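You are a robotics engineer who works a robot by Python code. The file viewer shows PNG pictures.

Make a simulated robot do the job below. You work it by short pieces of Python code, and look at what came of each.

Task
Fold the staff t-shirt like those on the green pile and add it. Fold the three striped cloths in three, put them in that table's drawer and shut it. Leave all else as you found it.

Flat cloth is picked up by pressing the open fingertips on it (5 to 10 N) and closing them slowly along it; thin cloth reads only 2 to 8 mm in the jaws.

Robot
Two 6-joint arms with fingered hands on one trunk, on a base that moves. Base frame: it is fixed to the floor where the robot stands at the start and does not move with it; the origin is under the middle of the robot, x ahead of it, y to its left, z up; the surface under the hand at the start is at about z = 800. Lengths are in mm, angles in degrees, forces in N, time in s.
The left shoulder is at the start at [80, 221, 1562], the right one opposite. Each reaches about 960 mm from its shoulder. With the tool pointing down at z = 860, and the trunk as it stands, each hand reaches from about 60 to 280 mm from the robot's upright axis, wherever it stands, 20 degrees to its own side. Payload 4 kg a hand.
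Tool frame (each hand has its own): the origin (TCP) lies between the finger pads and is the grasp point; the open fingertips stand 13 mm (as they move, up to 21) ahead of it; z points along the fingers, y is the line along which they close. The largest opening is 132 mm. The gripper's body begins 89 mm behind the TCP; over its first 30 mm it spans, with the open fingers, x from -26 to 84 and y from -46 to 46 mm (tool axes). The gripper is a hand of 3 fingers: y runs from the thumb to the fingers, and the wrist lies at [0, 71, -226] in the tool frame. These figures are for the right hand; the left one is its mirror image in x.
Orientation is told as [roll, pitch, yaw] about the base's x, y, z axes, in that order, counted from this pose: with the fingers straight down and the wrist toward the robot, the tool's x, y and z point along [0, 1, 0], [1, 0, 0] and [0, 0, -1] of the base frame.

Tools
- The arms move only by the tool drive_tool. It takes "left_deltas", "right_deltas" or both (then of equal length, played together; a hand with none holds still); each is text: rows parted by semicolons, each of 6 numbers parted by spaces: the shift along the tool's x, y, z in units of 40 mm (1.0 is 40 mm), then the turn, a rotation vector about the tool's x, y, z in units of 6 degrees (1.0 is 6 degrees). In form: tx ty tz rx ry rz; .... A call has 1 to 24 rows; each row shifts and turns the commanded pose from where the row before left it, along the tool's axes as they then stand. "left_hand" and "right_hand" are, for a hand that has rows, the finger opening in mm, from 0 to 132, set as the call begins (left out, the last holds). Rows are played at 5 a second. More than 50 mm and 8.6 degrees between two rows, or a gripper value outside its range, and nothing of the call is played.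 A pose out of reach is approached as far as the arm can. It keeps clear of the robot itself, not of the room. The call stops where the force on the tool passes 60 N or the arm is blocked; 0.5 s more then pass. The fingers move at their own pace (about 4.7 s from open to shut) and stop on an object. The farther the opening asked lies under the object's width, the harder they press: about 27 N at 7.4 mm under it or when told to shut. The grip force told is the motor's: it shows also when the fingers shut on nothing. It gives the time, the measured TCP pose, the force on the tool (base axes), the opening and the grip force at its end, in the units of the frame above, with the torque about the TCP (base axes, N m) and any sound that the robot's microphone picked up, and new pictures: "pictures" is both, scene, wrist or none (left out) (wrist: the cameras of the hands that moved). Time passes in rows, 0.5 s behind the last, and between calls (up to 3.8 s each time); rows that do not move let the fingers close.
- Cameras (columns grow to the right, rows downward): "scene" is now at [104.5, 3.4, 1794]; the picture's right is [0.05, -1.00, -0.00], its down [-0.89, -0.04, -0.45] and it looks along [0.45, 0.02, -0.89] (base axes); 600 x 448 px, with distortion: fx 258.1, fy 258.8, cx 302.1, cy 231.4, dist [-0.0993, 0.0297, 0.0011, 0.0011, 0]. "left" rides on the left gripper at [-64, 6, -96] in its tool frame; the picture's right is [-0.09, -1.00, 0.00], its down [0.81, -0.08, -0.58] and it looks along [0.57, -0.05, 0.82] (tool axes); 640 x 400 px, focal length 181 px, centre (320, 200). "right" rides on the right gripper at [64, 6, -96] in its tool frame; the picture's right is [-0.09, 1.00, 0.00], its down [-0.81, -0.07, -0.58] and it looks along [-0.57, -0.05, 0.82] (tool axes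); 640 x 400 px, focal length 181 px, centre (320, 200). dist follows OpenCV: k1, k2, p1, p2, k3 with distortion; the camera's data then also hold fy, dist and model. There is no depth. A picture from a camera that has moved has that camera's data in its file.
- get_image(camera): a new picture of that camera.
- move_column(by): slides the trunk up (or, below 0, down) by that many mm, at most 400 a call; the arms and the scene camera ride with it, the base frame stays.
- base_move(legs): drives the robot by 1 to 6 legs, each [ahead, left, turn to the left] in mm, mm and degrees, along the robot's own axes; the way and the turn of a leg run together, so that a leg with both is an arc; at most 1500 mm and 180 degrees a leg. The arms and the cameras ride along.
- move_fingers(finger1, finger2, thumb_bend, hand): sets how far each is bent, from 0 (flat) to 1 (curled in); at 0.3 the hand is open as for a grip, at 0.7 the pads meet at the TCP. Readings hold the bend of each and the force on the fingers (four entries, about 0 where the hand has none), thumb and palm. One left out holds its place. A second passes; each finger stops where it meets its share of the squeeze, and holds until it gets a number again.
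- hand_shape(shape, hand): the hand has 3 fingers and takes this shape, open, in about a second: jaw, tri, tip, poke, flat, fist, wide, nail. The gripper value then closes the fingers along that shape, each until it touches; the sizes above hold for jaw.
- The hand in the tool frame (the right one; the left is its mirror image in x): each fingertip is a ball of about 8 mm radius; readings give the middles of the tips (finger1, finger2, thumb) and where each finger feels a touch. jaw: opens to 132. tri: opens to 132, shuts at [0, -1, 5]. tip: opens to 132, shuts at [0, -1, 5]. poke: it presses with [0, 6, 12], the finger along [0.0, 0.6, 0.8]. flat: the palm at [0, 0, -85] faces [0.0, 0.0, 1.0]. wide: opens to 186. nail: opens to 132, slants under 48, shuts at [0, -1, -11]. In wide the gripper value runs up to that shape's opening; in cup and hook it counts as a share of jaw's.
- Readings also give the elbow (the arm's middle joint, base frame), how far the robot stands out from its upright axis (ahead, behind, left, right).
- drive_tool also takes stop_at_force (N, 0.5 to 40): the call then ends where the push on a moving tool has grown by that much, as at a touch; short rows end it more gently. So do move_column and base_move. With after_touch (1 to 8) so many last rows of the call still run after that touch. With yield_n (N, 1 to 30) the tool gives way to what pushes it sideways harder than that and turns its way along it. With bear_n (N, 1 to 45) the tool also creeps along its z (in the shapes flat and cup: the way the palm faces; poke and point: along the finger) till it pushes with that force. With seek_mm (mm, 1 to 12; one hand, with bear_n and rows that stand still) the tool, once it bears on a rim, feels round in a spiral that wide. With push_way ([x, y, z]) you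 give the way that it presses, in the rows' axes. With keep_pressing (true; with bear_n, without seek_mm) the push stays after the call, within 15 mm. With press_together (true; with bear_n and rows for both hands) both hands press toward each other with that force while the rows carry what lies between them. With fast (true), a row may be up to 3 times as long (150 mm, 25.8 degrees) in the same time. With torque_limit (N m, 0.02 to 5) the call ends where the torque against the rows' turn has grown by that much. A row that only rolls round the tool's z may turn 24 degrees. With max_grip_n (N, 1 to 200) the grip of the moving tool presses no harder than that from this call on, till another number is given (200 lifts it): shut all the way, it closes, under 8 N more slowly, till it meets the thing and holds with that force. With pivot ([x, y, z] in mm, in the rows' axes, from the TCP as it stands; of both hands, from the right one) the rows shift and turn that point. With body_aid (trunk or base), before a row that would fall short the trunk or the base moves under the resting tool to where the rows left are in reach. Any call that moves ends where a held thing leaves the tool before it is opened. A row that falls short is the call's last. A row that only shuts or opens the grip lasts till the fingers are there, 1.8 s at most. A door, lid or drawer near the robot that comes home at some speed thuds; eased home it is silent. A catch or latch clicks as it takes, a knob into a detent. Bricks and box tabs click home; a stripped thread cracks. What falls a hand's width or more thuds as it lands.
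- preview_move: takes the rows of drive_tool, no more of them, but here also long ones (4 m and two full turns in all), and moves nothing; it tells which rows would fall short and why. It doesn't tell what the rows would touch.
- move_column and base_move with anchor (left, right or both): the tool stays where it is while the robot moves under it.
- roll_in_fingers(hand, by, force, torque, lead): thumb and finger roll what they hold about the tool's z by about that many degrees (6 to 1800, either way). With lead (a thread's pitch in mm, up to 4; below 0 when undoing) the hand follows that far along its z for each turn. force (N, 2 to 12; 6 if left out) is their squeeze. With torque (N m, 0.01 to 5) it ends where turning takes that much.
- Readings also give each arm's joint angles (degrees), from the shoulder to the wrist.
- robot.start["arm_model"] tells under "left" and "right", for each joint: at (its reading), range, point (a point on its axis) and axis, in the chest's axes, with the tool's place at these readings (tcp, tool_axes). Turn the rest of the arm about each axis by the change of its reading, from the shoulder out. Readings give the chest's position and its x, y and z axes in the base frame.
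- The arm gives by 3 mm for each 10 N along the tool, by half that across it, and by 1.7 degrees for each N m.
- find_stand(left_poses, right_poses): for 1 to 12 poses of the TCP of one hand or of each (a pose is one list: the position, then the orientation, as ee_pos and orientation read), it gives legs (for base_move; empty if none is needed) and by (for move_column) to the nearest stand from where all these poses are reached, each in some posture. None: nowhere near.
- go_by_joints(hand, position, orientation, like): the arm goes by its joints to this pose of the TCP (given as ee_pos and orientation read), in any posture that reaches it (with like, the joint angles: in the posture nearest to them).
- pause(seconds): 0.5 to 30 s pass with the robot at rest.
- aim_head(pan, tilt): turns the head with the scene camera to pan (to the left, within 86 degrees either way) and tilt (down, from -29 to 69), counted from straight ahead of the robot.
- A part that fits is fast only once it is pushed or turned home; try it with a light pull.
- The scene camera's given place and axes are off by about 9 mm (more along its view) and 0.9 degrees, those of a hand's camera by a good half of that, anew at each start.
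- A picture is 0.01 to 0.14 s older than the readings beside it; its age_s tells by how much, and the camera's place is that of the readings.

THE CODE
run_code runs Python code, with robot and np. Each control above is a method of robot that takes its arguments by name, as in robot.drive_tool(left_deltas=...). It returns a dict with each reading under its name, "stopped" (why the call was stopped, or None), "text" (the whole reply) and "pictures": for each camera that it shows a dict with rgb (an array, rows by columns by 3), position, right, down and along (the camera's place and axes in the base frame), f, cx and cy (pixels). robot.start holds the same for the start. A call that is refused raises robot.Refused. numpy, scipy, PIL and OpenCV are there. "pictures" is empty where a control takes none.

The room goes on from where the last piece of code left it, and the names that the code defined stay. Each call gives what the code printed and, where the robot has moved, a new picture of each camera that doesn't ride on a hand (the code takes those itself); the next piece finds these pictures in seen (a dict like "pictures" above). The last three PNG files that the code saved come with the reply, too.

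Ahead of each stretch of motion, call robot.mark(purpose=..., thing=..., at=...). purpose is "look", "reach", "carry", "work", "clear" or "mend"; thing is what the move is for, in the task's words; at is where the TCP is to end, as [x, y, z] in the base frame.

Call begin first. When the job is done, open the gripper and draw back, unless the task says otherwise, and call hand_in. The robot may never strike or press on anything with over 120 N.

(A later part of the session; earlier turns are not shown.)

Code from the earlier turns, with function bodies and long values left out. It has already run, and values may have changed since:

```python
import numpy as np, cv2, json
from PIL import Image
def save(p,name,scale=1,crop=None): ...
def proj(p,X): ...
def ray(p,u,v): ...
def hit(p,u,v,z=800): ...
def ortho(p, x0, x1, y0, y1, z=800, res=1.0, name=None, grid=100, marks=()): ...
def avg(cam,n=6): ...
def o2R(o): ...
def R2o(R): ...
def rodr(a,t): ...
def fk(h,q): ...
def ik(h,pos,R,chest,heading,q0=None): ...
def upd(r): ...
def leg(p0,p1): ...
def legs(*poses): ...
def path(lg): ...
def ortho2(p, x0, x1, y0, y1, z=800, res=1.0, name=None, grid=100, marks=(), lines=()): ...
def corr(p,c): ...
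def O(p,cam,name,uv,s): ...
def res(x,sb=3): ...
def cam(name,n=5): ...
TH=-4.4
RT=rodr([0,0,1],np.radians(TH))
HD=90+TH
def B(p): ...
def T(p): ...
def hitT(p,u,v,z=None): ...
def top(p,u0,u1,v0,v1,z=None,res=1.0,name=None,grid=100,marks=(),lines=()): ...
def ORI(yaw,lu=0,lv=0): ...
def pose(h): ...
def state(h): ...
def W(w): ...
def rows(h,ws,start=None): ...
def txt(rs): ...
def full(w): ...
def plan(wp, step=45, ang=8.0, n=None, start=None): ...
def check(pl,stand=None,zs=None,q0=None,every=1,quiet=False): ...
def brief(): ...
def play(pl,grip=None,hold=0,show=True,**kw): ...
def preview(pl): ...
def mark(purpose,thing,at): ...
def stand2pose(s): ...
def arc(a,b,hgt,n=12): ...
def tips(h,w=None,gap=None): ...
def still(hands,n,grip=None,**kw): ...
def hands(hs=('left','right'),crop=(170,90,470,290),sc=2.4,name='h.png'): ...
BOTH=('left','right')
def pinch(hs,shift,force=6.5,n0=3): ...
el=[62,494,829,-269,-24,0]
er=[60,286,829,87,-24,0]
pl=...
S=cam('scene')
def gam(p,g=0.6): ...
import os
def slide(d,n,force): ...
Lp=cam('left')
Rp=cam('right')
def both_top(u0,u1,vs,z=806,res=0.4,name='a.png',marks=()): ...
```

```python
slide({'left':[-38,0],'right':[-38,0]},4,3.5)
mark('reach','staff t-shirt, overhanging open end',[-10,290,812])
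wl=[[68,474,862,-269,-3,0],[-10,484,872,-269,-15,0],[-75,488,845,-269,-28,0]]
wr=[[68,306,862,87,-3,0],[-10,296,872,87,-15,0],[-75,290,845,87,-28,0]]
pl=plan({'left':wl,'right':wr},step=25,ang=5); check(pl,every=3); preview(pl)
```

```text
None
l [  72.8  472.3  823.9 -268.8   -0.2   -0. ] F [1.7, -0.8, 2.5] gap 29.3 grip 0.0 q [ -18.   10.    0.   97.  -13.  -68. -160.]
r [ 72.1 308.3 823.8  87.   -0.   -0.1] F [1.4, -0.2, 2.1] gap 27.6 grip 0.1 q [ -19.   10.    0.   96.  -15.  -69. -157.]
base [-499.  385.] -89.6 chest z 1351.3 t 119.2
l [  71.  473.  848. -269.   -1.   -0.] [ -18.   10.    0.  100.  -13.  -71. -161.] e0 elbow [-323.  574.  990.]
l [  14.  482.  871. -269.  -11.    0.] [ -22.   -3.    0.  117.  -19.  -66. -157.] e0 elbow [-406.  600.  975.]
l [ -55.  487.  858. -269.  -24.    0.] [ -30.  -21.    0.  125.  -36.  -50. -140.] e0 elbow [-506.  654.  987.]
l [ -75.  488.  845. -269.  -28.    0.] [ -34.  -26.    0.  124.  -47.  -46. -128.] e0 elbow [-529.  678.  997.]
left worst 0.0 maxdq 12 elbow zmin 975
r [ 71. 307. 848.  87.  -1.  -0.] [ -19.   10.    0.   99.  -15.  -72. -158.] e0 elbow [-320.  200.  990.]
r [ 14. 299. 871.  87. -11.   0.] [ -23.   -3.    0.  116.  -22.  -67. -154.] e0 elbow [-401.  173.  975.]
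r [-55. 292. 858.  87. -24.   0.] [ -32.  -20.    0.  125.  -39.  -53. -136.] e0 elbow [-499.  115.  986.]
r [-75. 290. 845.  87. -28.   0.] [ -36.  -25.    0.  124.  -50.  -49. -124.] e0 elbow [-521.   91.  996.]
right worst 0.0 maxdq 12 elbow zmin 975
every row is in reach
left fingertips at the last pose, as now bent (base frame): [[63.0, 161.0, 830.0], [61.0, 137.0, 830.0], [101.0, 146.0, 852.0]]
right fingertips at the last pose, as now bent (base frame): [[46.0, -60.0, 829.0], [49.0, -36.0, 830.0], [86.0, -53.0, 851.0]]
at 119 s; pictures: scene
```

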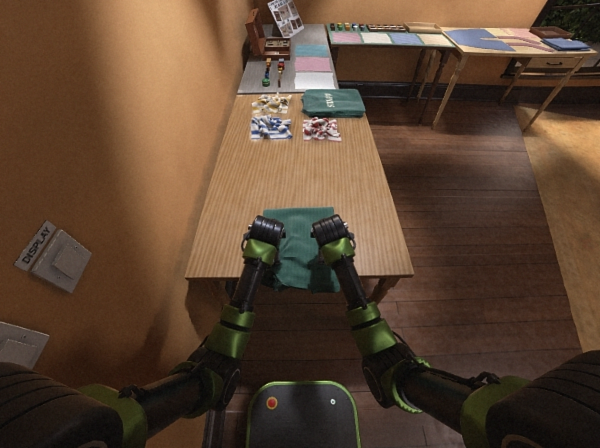

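```python
play(plan({'left':[[68,475,860,-269,-6,0],[55,482,880,-269,-20,0]],'right':[[68,305,860,87,-6,0],[55,292,880,87,-20,0]]},step=25,ang=6),grip={'left':76,'right':76},show=False)
r=upd(robot.base_move(legs=[[-125,0,0]])); print(r['stopped']); brief()
Lp=cam('left');Rp=cam('right')
both_top(-120,150,(220,390,560),z=799,res=0.3); save(gam(Lp,.7),'l.png',2);save(gam(Rp,.7),'r.png',2)
```

```text
stopped: None ["left joints allow a turn about the tool's z of: [10.0, -100.0]", "right joints allow a turn about the tool's z of: [90.0, -10.0]"]
None
l [ -67.8  480.3  879.4 -269.3  -19.7    0. ] F [0.4, 0.0, 0.7] gap 77.0 grip 0.1 q [ -21.   -2.    0.  115.  -22.  -56. -156.]
r [-68.2 290.3 879.   86.8 -19.9  -0. ] F [0.1, -1.0, 0.5] gap 76.3 grip 0.0 q [ -22.   -2.    0.  114.  -25.  -57. -152.]
base [-618.  381.] -89.9 chest z 1351.2 t 124.6
at 125 s; pictures: scene, a.png, l.png, r.png
```

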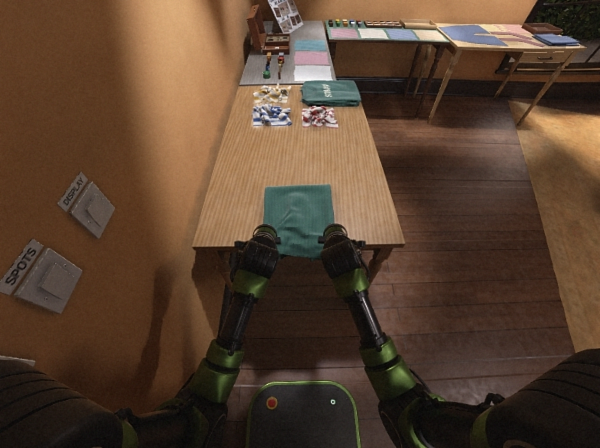

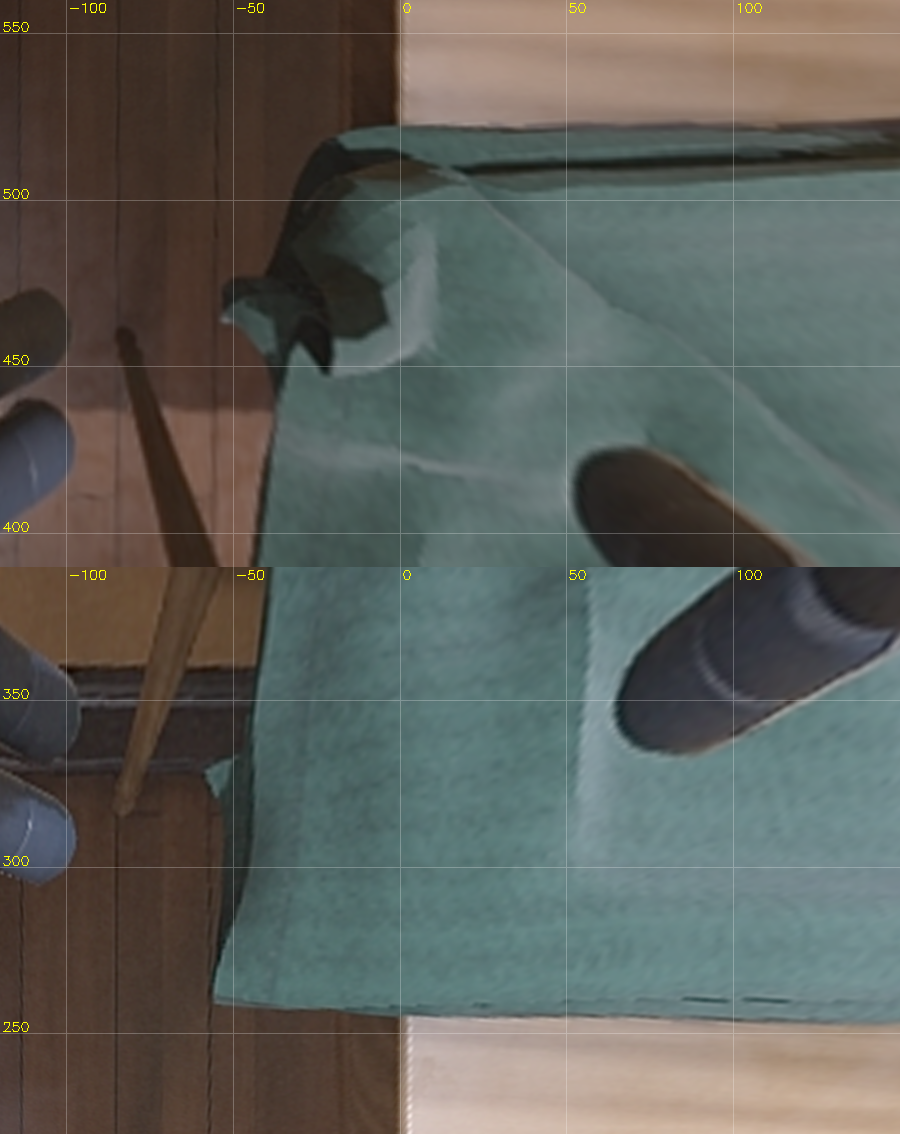

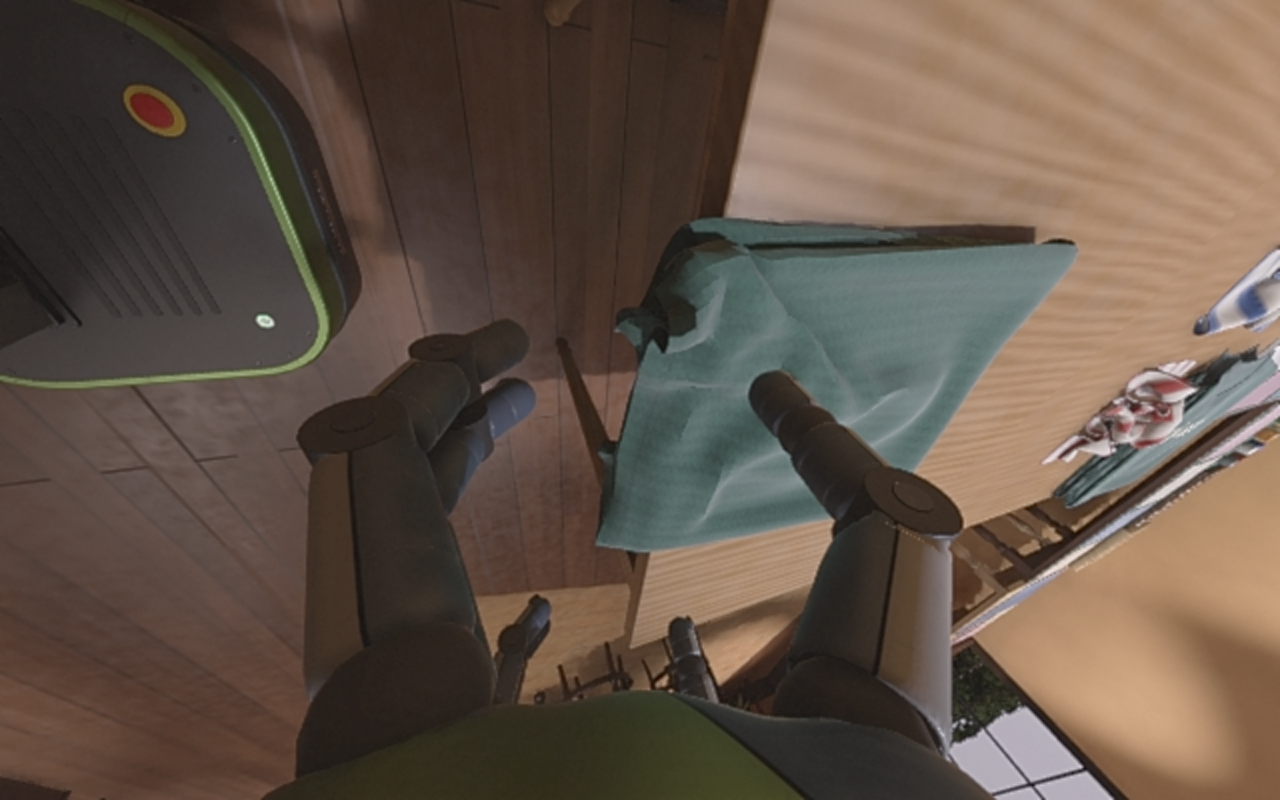

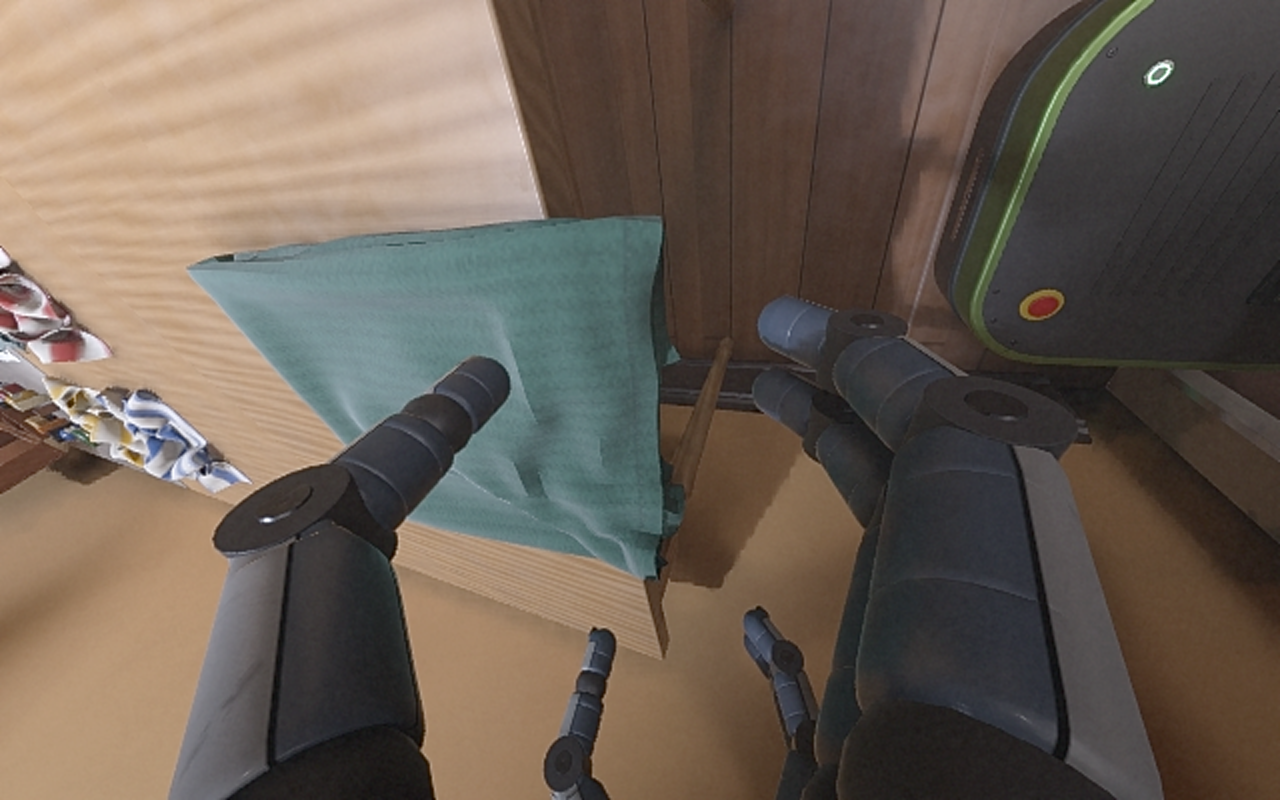

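```python
def viaF(u,v,z,yaw,lam,g):
    # TCP waypoint from where the two fingertips' middle is to be (lean lam toward -u)
    Rm=ORI(yaw,-lam,0); d=(Rm@np.array([0,g/2+8,4.7]))@RT
    return [u-d[0],v-d[1],z-d[2],yaw,-lam,0]
G=96
w1={'left':viaF(-95,480,750,-269,52,G),'right':viaF(-95,290,750,87,52,G)}
w2={'left':viaF(-18,480,750,-269,52,G),'right':viaF(-18,290,750,87,52,G)}
w3={'left':viaF(-18,480,800,-269,52,0),'right':viaF(-18,290,800,87,52,0)}
pl=plan({h:[w1[h]] for h in BOTH},step=25,ang=4)
full_pl=plan({h:[w1[h],w2[h],w3[h]] for h in BOTH},step=25,ang=4); check(full_pl,every=2); preview(full_pl)
```

```text
l [ -68.  480.  870. -269.  -24.    0.] [ -22.   -5.    0.  113.  -26.  -50. -152.] e0 elbow [-535.  603.  975.]
l [ -68.  481.  850. -269.  -31.    0.] [ -23.   -9.    0.  110.  -38.  -38. -140.] e0 elbow [-561.  613.  975.]
l [ -67.  481.  831. -269.  -39.    0.] [ -24.  -12.    0.  105.  -58.  -29. -119.] e0 elbow [-577.  621.  976.]
l [ -67.  481.  811. -269.  -46.    0.] [-26. -13.   0.  99. -90. -26. -87.] e0 elbow [-584.  626.  977.]
l [ -51.  481.  797. -269.  -52.    0.] [ -25.  -11.    0.   91. -113.  -28.  -64.] e0 elbow [-572.  619.  976.]
l [  -3.  481.  797. -269.  -52.    0.] [ -22.   -4.    0.   84. -116.  -25.  -61.] e0 elbow [-532.  602.  975.]
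l [ -17.  480.  809. -269.  -52.    0.] [ -23.   -6.    0.   89. -111.  -25.  -67.] e0 elbow [-547.  607.  975.]
left worst 0.0 maxdq 17 elbow zmin 975
r [-68. 290. 869.  87. -24.  -0.] [ -22.   -5.    0.  113.  -28.  -51. -148.] e0 elbow [-535.  167.  975.]
r [-68. 289. 850.  87. -31.  -0.] [ -23.   -9.    0.  110.  -40.  -39. -136.] e0 elbow [-560.  157.  975.]
r [-68. 288. 830.  87. -39.  -0.] [ -25.  -12.    0.  105.  -60.  -30. -116.] e0 elbow [-577.  149.  977.]
r [-67. 288. 811.  87. -47.  -0.] [-26. -13.   0.  99. -90. -28. -86.] e0 elbow [-584.  144.  977.]
r [-51. 287. 797.  87. -52.   0.] [ -25.  -11.    0.   91. -112.  -29.  -63.] e0 elbow [-572.  151.  976.]
r [ -3. 287. 797.  87. -52.   0.] [ -22.   -4.    0.   84. -115.  -26.  -61.] e0 elbow [-532.  169.  975.]
r [-17. 290. 809.  87. -52.   0.] [ -23.   -6.    0.   89. -110.  -27.  -67.] e0 elbow [-546.  163.  975.]
right worst 0.0 maxdq 16 elbow zmin 975
every row is in reach
left fingertips at the last pose, as now bent (base frame): [[114.0, 148.0, 769.0], [113.0, 124.0, 770.0], [170.0, 134.0, 845.0]]
right fingertips at the last pose, as now bent (base frame): [[98.0, -62.0, 770.0], [100.0, -38.0, 771.0], [155.0, -59.0, 844.0]]
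at 125 s; pictures: scene
```

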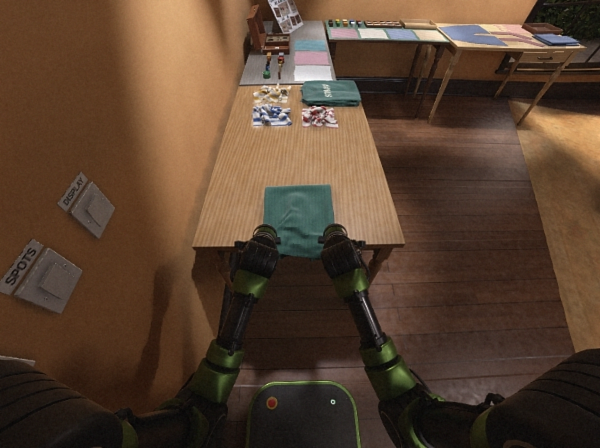

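```python
play(pl,grip={'left':G,'right':G})
print(tips('left'),tips('right'))
Lp=cam('left');Rp=cam('right'); save(gam(Lp,.7),'l.png',2);save(gam(Rp,.7),'r.png',2)
```

```text
stopped: None ["left joints allow a turn about the tool's z of: [20.0, -310.0]", "right joints allow a turn about the tool's z of: [310.0, -20.0]"]
l [ -65.   481.   797.1 -268.7  -52.2   -0.2] F [0.9, -0.6, 0.5] gap 97.0 grip 0.0 q [ -26.  -13.    0.   93. -113.  -30.  -64.]
r [-64.6 287.5 797.3  87.1 -52.1   0. ] F [-0.5, -1.5, 1.0] gap 95.8 grip 0.1 q [ -26.  -13.    0.   93. -112.  -31.  -64.]
base [-618.  381.] -89.9 chest z 1351.2 t 127.0
[[-95.87 491.34 749.5 ]
 [-94.86 468.06 749.86]
 [-26.67 482.58 840.5 ]] [[-95.41 278.26 748.84]
 [-94.3  302.69 750.43]
 [-26.27 284.   839.91]]
at 127 s; pictures: scene, l.png, r.png
```

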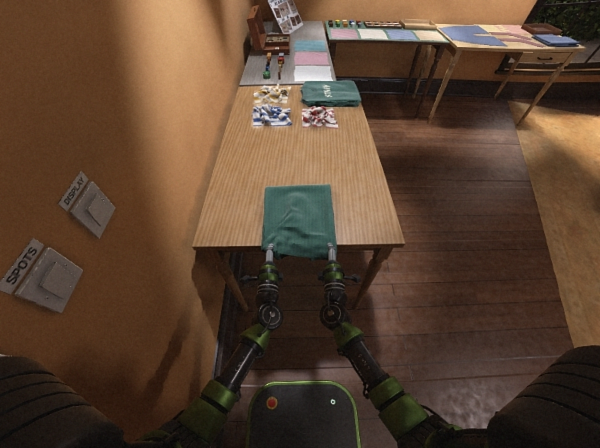

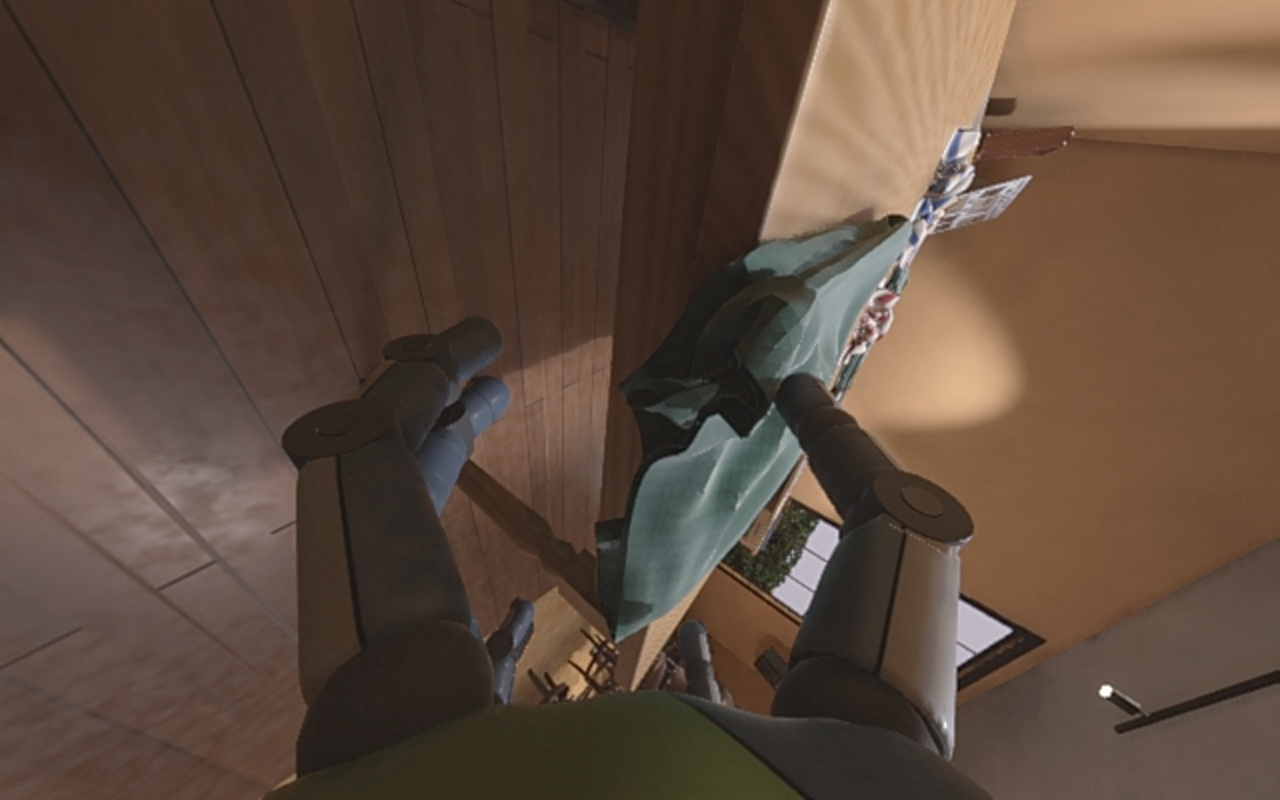

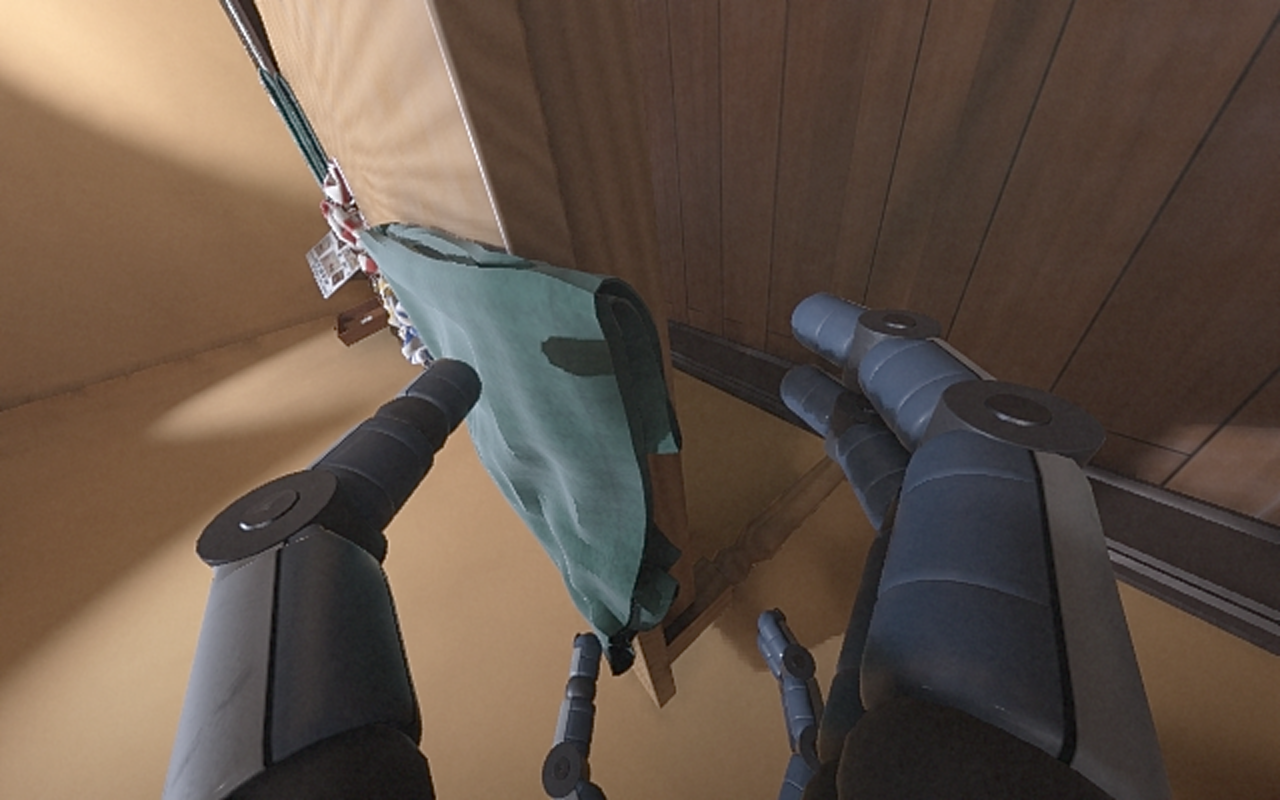

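```python
def triang(*obs):
    A=np.zeros((3,3));b=np.zeros(3)
    for p,u,v in obs:
        d=ray(p,u,v); M=np.eye(3)-np.outer(d,d); A+=M; b+=M@p['position']
    return T(np.linalg.solve(A,b))
low=triang((Rp,676/2,452/2),(Lp,597/2,523/2)); print(low,triang((Rp,600/2,285/2),(Lp,617/2,640/2)))
zs_=min(750,low[2]-13)
pl=plan({'left':[viaF(-60,480,zs_,-269,52,G),viaF(-19,480,zs_+12,-269,52,G)],'right':[viaF(-60,290,zs_,87,52,G),viaF(-19,290,zs_+12,87,52,G)]},step=18)
if zs_>730:
    play(pl,stop_at_force=6)
    # close: the fingers rise under the cloth and stay, the thumb comes to them
    N=18; ws={h:[] for h in BOTH}
    for i in range(1,N+1):
        g=max(8,G-5.6*(i+1)); z=min(797,zs_+12+6*i)
        ws['left'].append(viaF(-19,480,z,-269,52,g)); ws['right'].append(viaF(-19,290,z,87,52,g))
    play({h:np.array(w) for h,w in ws.items()},grip={'left':0,'right':0},hold=3)
    print(tips('left'),tips('right'))
    hands(crop=(120,60,520,340),sc=2);
```

```text
[-42.87 354.44 764.5 ] [-53.76 261.06 796.22]
stopped: None ["left joints allow a turn about the tool's z of: [10.0, -320.0]", "right joints allow a turn about the tool's z of: [320.0, -20.0]"]
l [  12.2  481.   809.3 -269.2  -52.1    0.2] F [0.1, 0.3, 0.2] gap 97.2 grip 0.1 q [ -21.   -3.    0.   85. -114.  -23.  -64.]
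r [ 12.2 286.5 808.5  87.1 -52.1   0. ] F [-0.9, -1.7, 0.4] gap 95.8 grip 0.1 q [ -21.   -3.    0.   85. -112.  -25.  -64.]
base [-618.  381.] -89.9 chest z 1351.2 t 130.9
stopped: None ['left_mean force: [1.06, -0.59, 3.23]', 'right_mean force: [0.23, -1.12, 3.09]', "left joints allow a turn about the tool's z of: [20.0, -320.0]", "right joints allow a turn about the tool's z of: [320.0, -20.0]"]
l [ -15.3  479.8  811.4 -269.1  -51.9    0.3] F [2.0, -0.2, 5.6] gap 0.0 grip 27.1 q [ -22.   -6.    0.   90. -110.  -25.  -68.]
r [-15.7 289.2 811.5  86.8 -52.2  -0.3] F [0.8, -1.2, 4.5] gap 0.5 grip 26.8 q [ -23.   -6.    0.   89. -110.  -26.  -66.]
base [-618.  381.] -89.9 chest z 1351.3 t 135.6
[[-14.51 492.11 802.54]
 [-13.63 468.04 804.16]
 [ -3.1  479.75 818.65]] [[-14.12 278.09 804.86]
 [-14.01 302.44 804.67]
 [ -2.26 288.83 821.55]]
at 136 s; pictures: scene, h.png
```

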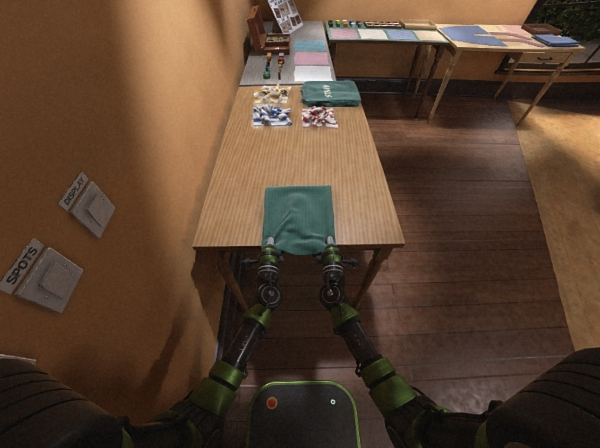

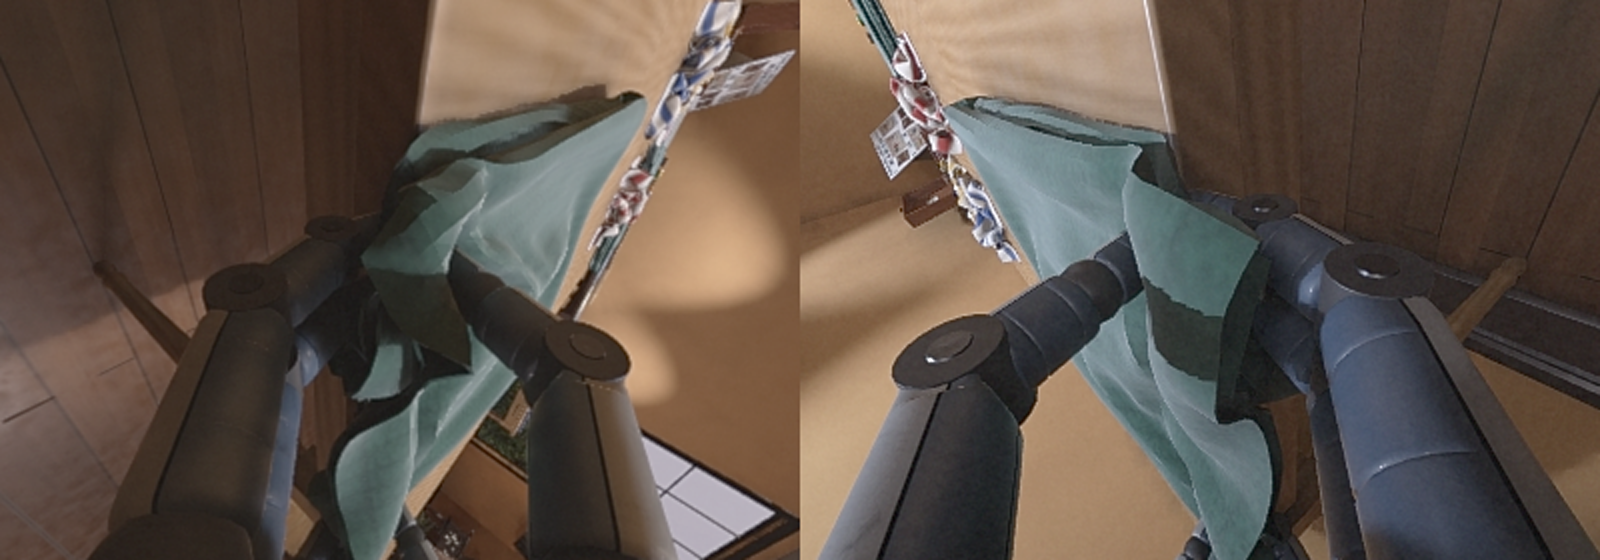

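```python
mark('carry','staff t-shirt',[70,289,1190])
pl=plan({'left':[[0,480,860,-269,-42,0],[50,481,1020,-269,-18,0],[70,481,1185,-269,-8,0]],'right':[[0,289,860,87,-42,0],[50,288,1020,87,-18,0],[70,288,1185,87,-8,0]]},step=28,ang=4)
check(pl,every=3); preview(pl)
play(pl)
S=cam('scene');save(S,'s.png',4,(180,80,420,340)); hands(crop=(0,0,640,400),sc=1.3);
```

```text
l [ -10.  480.  829. -269.  -48.    0.] [-22.  -5.   0.  93. -89. -22. -89.] e0 elbow [-542.  605.  975.]
l [  11.  480.  891. -269.  -36.    0.] [ -19.    1.    0.  104.  -35.  -35. -144.] e0 elbow [-501.  591.  978.]
l [  36.  481.  965. -269.  -24.    0.] [ -17.   14.    0.  107.  -18.  -59. -162.] e0 elbow [-422.  569.  998.]
l [  55.  481. 1046. -269.  -16.    0.] [ -15.   28.    0.  105.  -13.  -78. -168.] e0 elbow [-342.  552. 1040.]
l [  66.  481. 1129. -269.  -10.    0.] [ -14.   41.    0.  100.  -11.  -92. -171.] e0 elbow [-278.  539. 1095.]
l [  70.  481. 1185. -269.   -8.    0.] [ -14.   49.    0.   97.  -11.  -99. -172.] e0 elbow [-246.  533. 1135.]
left worst 0.0 maxdq 24 elbow zmin 975
r [-10. 289. 829.  87. -48.  -0.] [-22.  -5.   0.  93. -89. -24. -87.] e0 elbow [-541.  165.  975.]
r [ 11. 289. 891.  87. -36.   0.] [ -19.    1.    0.  104.  -37.  -36. -141.] e0 elbow [-500.  180.  978.]
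r [ 36. 288. 965.  87. -24.   0.] [ -17.   14.    0.  107.  -20.  -59. -160.] e0 elbow [-421.  201.  998.]
r [  55.  288. 1046.   87.  -16.    0.] [ -15.   28.    0.  105.  -15.  -79. -166.] e0 elbow [-341.  219. 1039.]
r [  66.  288. 1129.   87.  -10.    0.] [ -14.   41.    0.  100.  -13.  -93. -169.] e0 elbow [-278.  232. 1095.]
r [  70.  288. 1185.   87.   -8.    0.] [ -14.   49.    0.   97.  -12.  -99. -170.] e0 elbow [-246.  238. 1135.]
right worst 0.0 maxdq 23 elbow zmin 975
every row is in reach
left fingertips at the last pose, as now bent (base frame): [[221.0, 140.0, 1176.0], [220.0, 116.0, 1176.0], [240.0, 127.0, 1179.0]]
right fingertips at the last pose, as now bent (base frame): [[207.0, -73.0, 1177.0], [210.0, -49.0, 1176.0], [228.0, -64.0, 1180.0]]
stopped: None ["left joints allow a turn about the tool's z of: [0.0, -60.0]", "right joints allow a turn about the tool's z of: [60.0, 0.0]"]
l [  70.7  479.5 1182.3 -268.8   -7.6   -0.1] F [-0.5, -0.3, -0.6] gap 0.0 grip 26.9 q [ -14.   49.    0.   99.  -11. -100. -172.]
r [  72.4  288.8 1182.8   87.    -7.8    0. ] F [0.3, 0.1, -1.0] gap 0.5 grip 27.6 q [ -14.   49.    0.   98.  -12. -100. -170.]
base [-618.  381.] -89.9 chest z 1351.2 t 139.2
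at 141 s; pictures: scene, s.png, h.png
```

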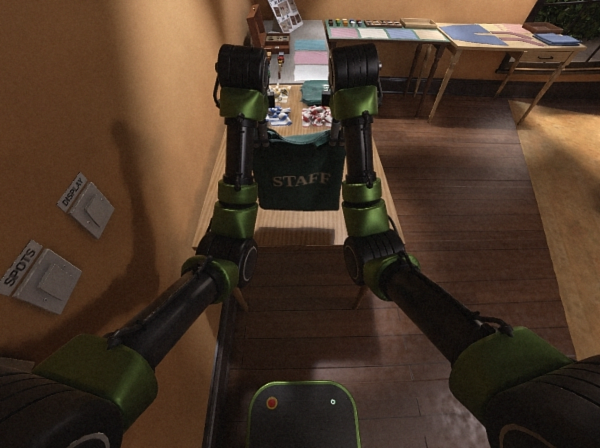

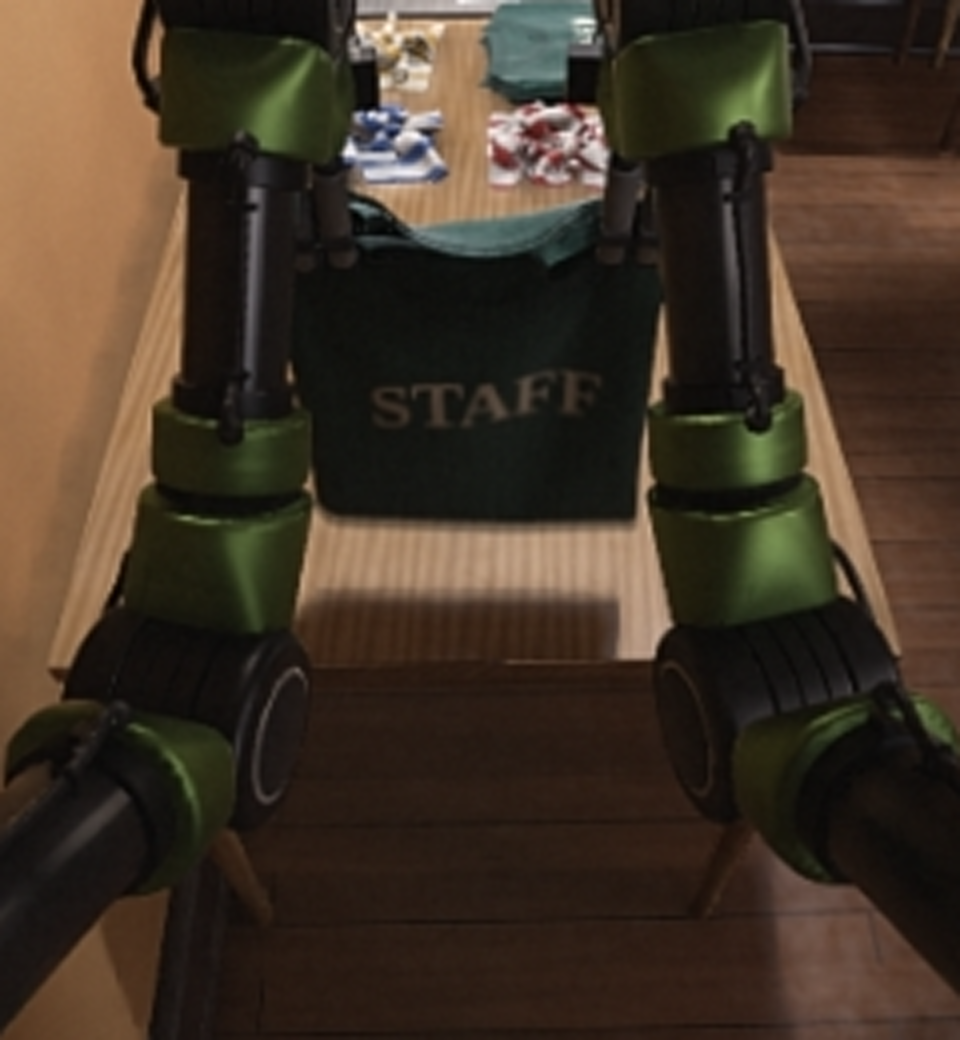

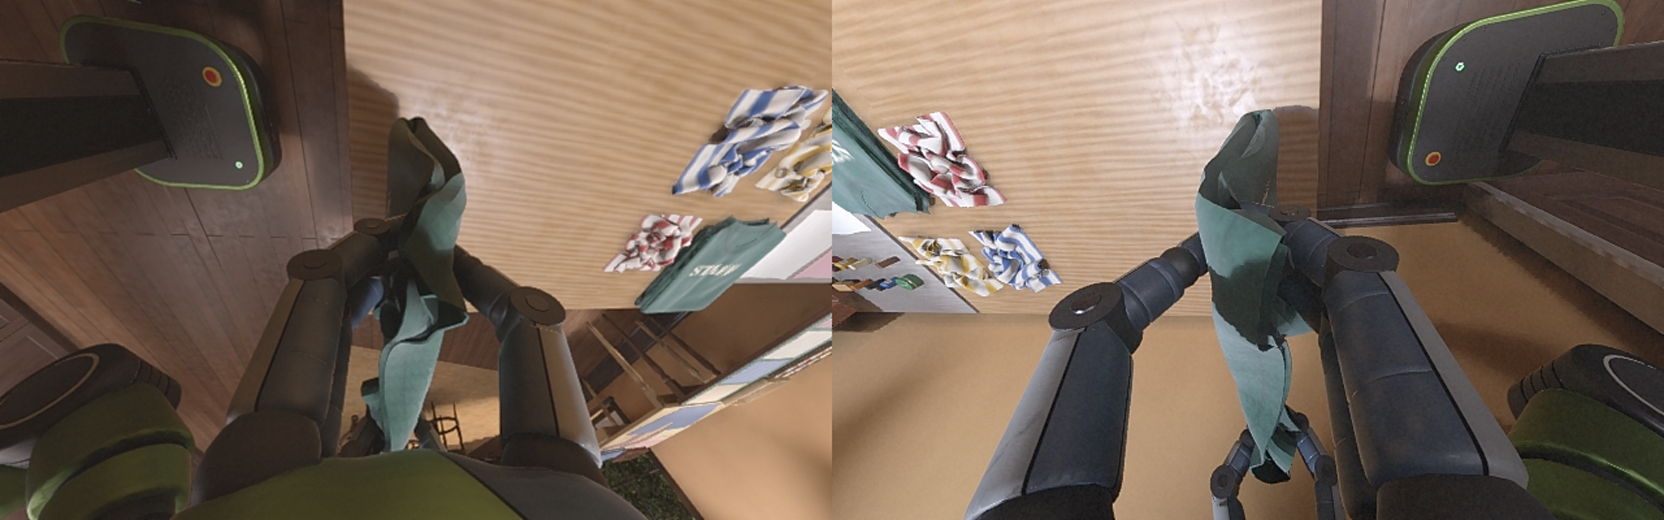

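```python
def at_u(p,px,py,u):
    o=T(p['position']); d=ray(p,px,py)@RT; return o+d*(u-o[0])/d[0]
print(at_u(S,180+325/4,80+513/4,72),at_u(S,180+632/4,80+519/4,72))
for vr in(-300,-350,-400):
  for zs in(1350,1400,1450):
    ws={'left':[[1012,15,1150,-179,0,-15],[1012,110,1050,-179,0,-5],[1012,220,950,-179,0,12],[1012,325,850,-179,0,35]]}
    print(vr,zs,end=' '); 
    out=[];q=[-20,10,0,120,-12,-100,-165]
    hd=HD; chest=B([1108,vr+4.8,0]); chest[2]=zs
    for w in ws['left']:
        q,e,el_,wr_=ik('left',*W(w),chest,hd,q); out.append((round(e),q[[0,3,5,6]].round().tolist()))
    print(out)
```

```text
[ 72.   513.62 919.86] [ 72.   251.67 905.94]
-300 1350 [(86, [-60.0, 147.0, -115.0, -172.0]), (0, [-28.0, 146.0, -110.0, -166.0]), (0, [-17.0, 112.0, -102.0, -166.0]), (0, [-12.0, 48.0, -87.0, -168.0])]
-300 1400 [(73, [-56.0, 147.0, -115.0, -169.0]), (0, [-28.0, 143.0, -100.0, -162.0]), (0, [-17.0, 107.0, -94.0, -165.0]), (0, [-12.0, 34.0, -76.0, -167.0])]
-300 1450 [(61, [-55.0, 147.0, -110.0, -158.0]), (0, [-28.0, 139.0, -90.0, -159.0]), (0, [-17.0, 102.0, -86.0, -164.0]), (8, [-12.0, 12.0, -59.0, -167.0])]
-350 1350 [(64, [-46.0, 147.0, -115.0, -172.0]), (0, [-24.0, 139.0, -107.0, -167.0]), (0, [-15.0, 102.0, -98.0, -167.0]), (7, [-11.0, 12.0, -68.0, -168.0])]
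-350 1400 [(49, [-42.0, 147.0, -115.0, -171.0]), (0, [-24.0, 136.0, -98.0, -164.0]), (0, [-15.0, 98.0, -91.0, -166.0]), (20, [-11.0, 12.0, -61.0, -167.0])]
-350 1450 [(39, [-41.0, 147.0, -105.0, -162.0]), (0, [-24.0, 132.0, -88.0, -162.0]), (0, [-15.0, 92.0, -83.0, -165.0]), (36, [-11.0, 12.0, -54.0, -167.0])]
-400 1350 [(33, [-33.0, 147.0, -115.0, -172.0]), (0, [-20.0, 130.0, -104.0, -168.0]), (0, [-14.0, 91.0, -93.0, -167.0]), (37, [-10.0, 12.0, -63.0, -168.0])]
-400 1400 [(21, [-32.0, 147.0, -112.0, -170.0]), (0, [-20.0, 128.0, -95.0, -166.0]), (0, [-14.0, 87.0, -86.0, -167.0]), (50, [-10.0, 12.0, -56.0, -168.0])]
-400 1450 [(11, [-32.0, 147.0, -99.0, -164.0]), (0, [-20.0, 124.0, -87.0, -164.0]), (0, [-14.0, 81.0, -79.0, -166.0]), (65, [-10.0, 12.0, -50.0, -167.0])]
at 141 s; pictures: none, as the robot has not moved
```

```python
for vr in(-330,-350,-370):
  for zs in(1380,1410,1440):
    ws=[[1012,15,1130,-177,0,0],[1012,110,1045,-177,0,3],[1012,220,940,-177,0,14],[1012,310,845,-177,0,30]]
    print(vr,zs,end=' '); 
    out=[];q=[-20,10,0,120,-12,-100,-165]
    chest=B([1108,vr+4.8,0]); chest[2]=zs
    for w in ws:
        q,e,el_,wr_=ik('left',*W(w),chest,HD,q); out.append((round(e),q[[0,3,5,6]].round().tolist()))
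    print(out)
lg=legs(*[stand2pose(s) for s in [(-520,-230,-62),(250,-640,-8),(1108,-640,0)]]); print(lg)
pp=path(lg); pt=T(np.c_[pp[:,:2],np.zeros(len(pp))]); hh=np.radians(pp[:,2]-TH)
print(np.c_[pt[:,:2],pt[:,0]+690*np.cos(hh),pt[:,1]+690*np.sin(hh)][::8].round())
```

```text
-330 1380 [(62, [-40.0, 147.0, -115.0, -167.0]), (0, [-23.0, 135.0, -110.0, -164.0]), (0, [-16.0, 101.0, -95.0, -164.0]), (0, [-12.0, 43.0, -77.0, -165.0])]
-330 1410 [(44, [-37.0, 147.0, -115.0, -164.0]), (0, [-23.0, 133.0, -104.0, -163.0]), (0, [-16.0, 98.0, -91.0, -163.0]), (0, [-12.0, 33.0, -70.0, -165.0])]
-330 1440 [(25, [-35.0, 147.0, -115.0, -162.0]), (0, [-23.0, 131.0, -99.0, -161.0]), (0, [-16.0, 95.0, -86.0, -163.0]), (2, [-12.0, 12.0, -56.0, -163.0])]
-350 1380 [(51, [-35.0, 147.0, -115.0, -168.0]), (0, [-22.0, 132.0, -109.0, -165.0]), (0, [-15.0, 97.0, -94.0, -165.0]), (0, [-12.0, 29.0, -71.0, -165.0])]
-350 1410 [(31, [-33.0, 147.0, -115.0, -165.0]), (0, [-22.0, 130.0, -103.0, -163.0]), (0, [-15.0, 94.0, -89.0, -164.0]), (3, [-12.0, 12.0, -59.0, -164.0])]
-350 1440 [(12, [-31.0, 147.0, -115.0, -163.0]), (0, [-22.0, 128.0, -98.0, -162.0]), (0, [-15.0, 90.0, -85.0, -163.0]), (13, [-12.0, 12.0, -55.0, -163.0])]
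-370 1380 [(40, [-32.0, 147.0, -115.0, -168.0]), (0, [-21.0, 129.0, -107.0, -165.0]), (0, [-15.0, 92.0, -92.0, -165.0]), (6, [-11.0, 12.0, -61.0, -165.0])]
-370 1410 [(20, [-30.0, 147.0, -115.0, -166.0]), (0, [-21.0, 127.0, -102.0, -164.0]), (0, [-15.0, 89.0, -88.0, -164.0]), (15, [-11.0, 12.0, -57.0, -164.0])]
-370 1440 [(0, [-29.0, 147.0, -115.0, -164.0]), (0, [-21.0, 125.0, -97.0, -163.0]), (0, [-15.0, 86.0, -83.0, -164.0]), (24, [-11.0, 12.0, -53.0, -164.0])]
[[-53.5, -622.6, 27.9], [109.8, -898.8, 54.0], [59.9, -856.6, 8.0]]
[[-619.  365.   70.  375.]
 [-622.  240.   63.  317.]
 [-613.  116.   62.  259.]
 [-592.   -7.   66.  201.]
 [-559. -128.   76.  143.]
 [-507. -248.   95.   90.]
 [-386. -383.  141.   62.]
 [-243. -493.  192.   42.]
 [ -81. -575.  245.   33.]
 [  93. -624.  299.   34.]
 [ 271. -641.  365.   42.]
 [ 443. -650.  517.   35.]
 [ 615. -655.  670.   33.]
 [ 786. -654.  822.   35.]
 [ 958. -649.  975.   41.]]
at 141 s; pictures: none, as the robot has not moved
```

```python
mark('carry','staff t-shirt',[1204,25,1183])
lg=legs(*[stand2pose(s) for s in [(-520,-230,-62),(250,-650,-8),(1108,-665,0)]])
r=upd(robot.base_move(legs=lg)); print(r['stopped'],r['text'][-30:]); brief()
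S=cam('scene');save(S,'s.png',2); Lp=cam('left');Rp=cam('right')
top(gam(Lp,.7),900,1300,-60,420,z=823,res=0.7,name='a.png',grid=50);top(gam(Rp,.7),900,1300,-60,420,z=823,res=0.7,name='b.png',grid=50);
```

```text
None : [0.0, 55.1]
cut short: leg 2
l [1065.3    2.7 1182.4 -179.7   -0.1   -7.7] F [0.1, 0.6, -0.8] gap 0.0 grip 26.7 q [ -14.   49.    0.   99.  -11. -100. -172.]
r [1255.6    1.8 1182.7  176.2   -0.3   -7.7] F [0.2, 0.3, -0.5] gap 0.2 grip 26.9 q [ -14.   49.    0.   98.  -13. -100. -170.]
base [1149. -687.] -1.1 chest z 1351.2 t 153.4
at 154 s; pictures: scene, s.png, a.png, b.png
```

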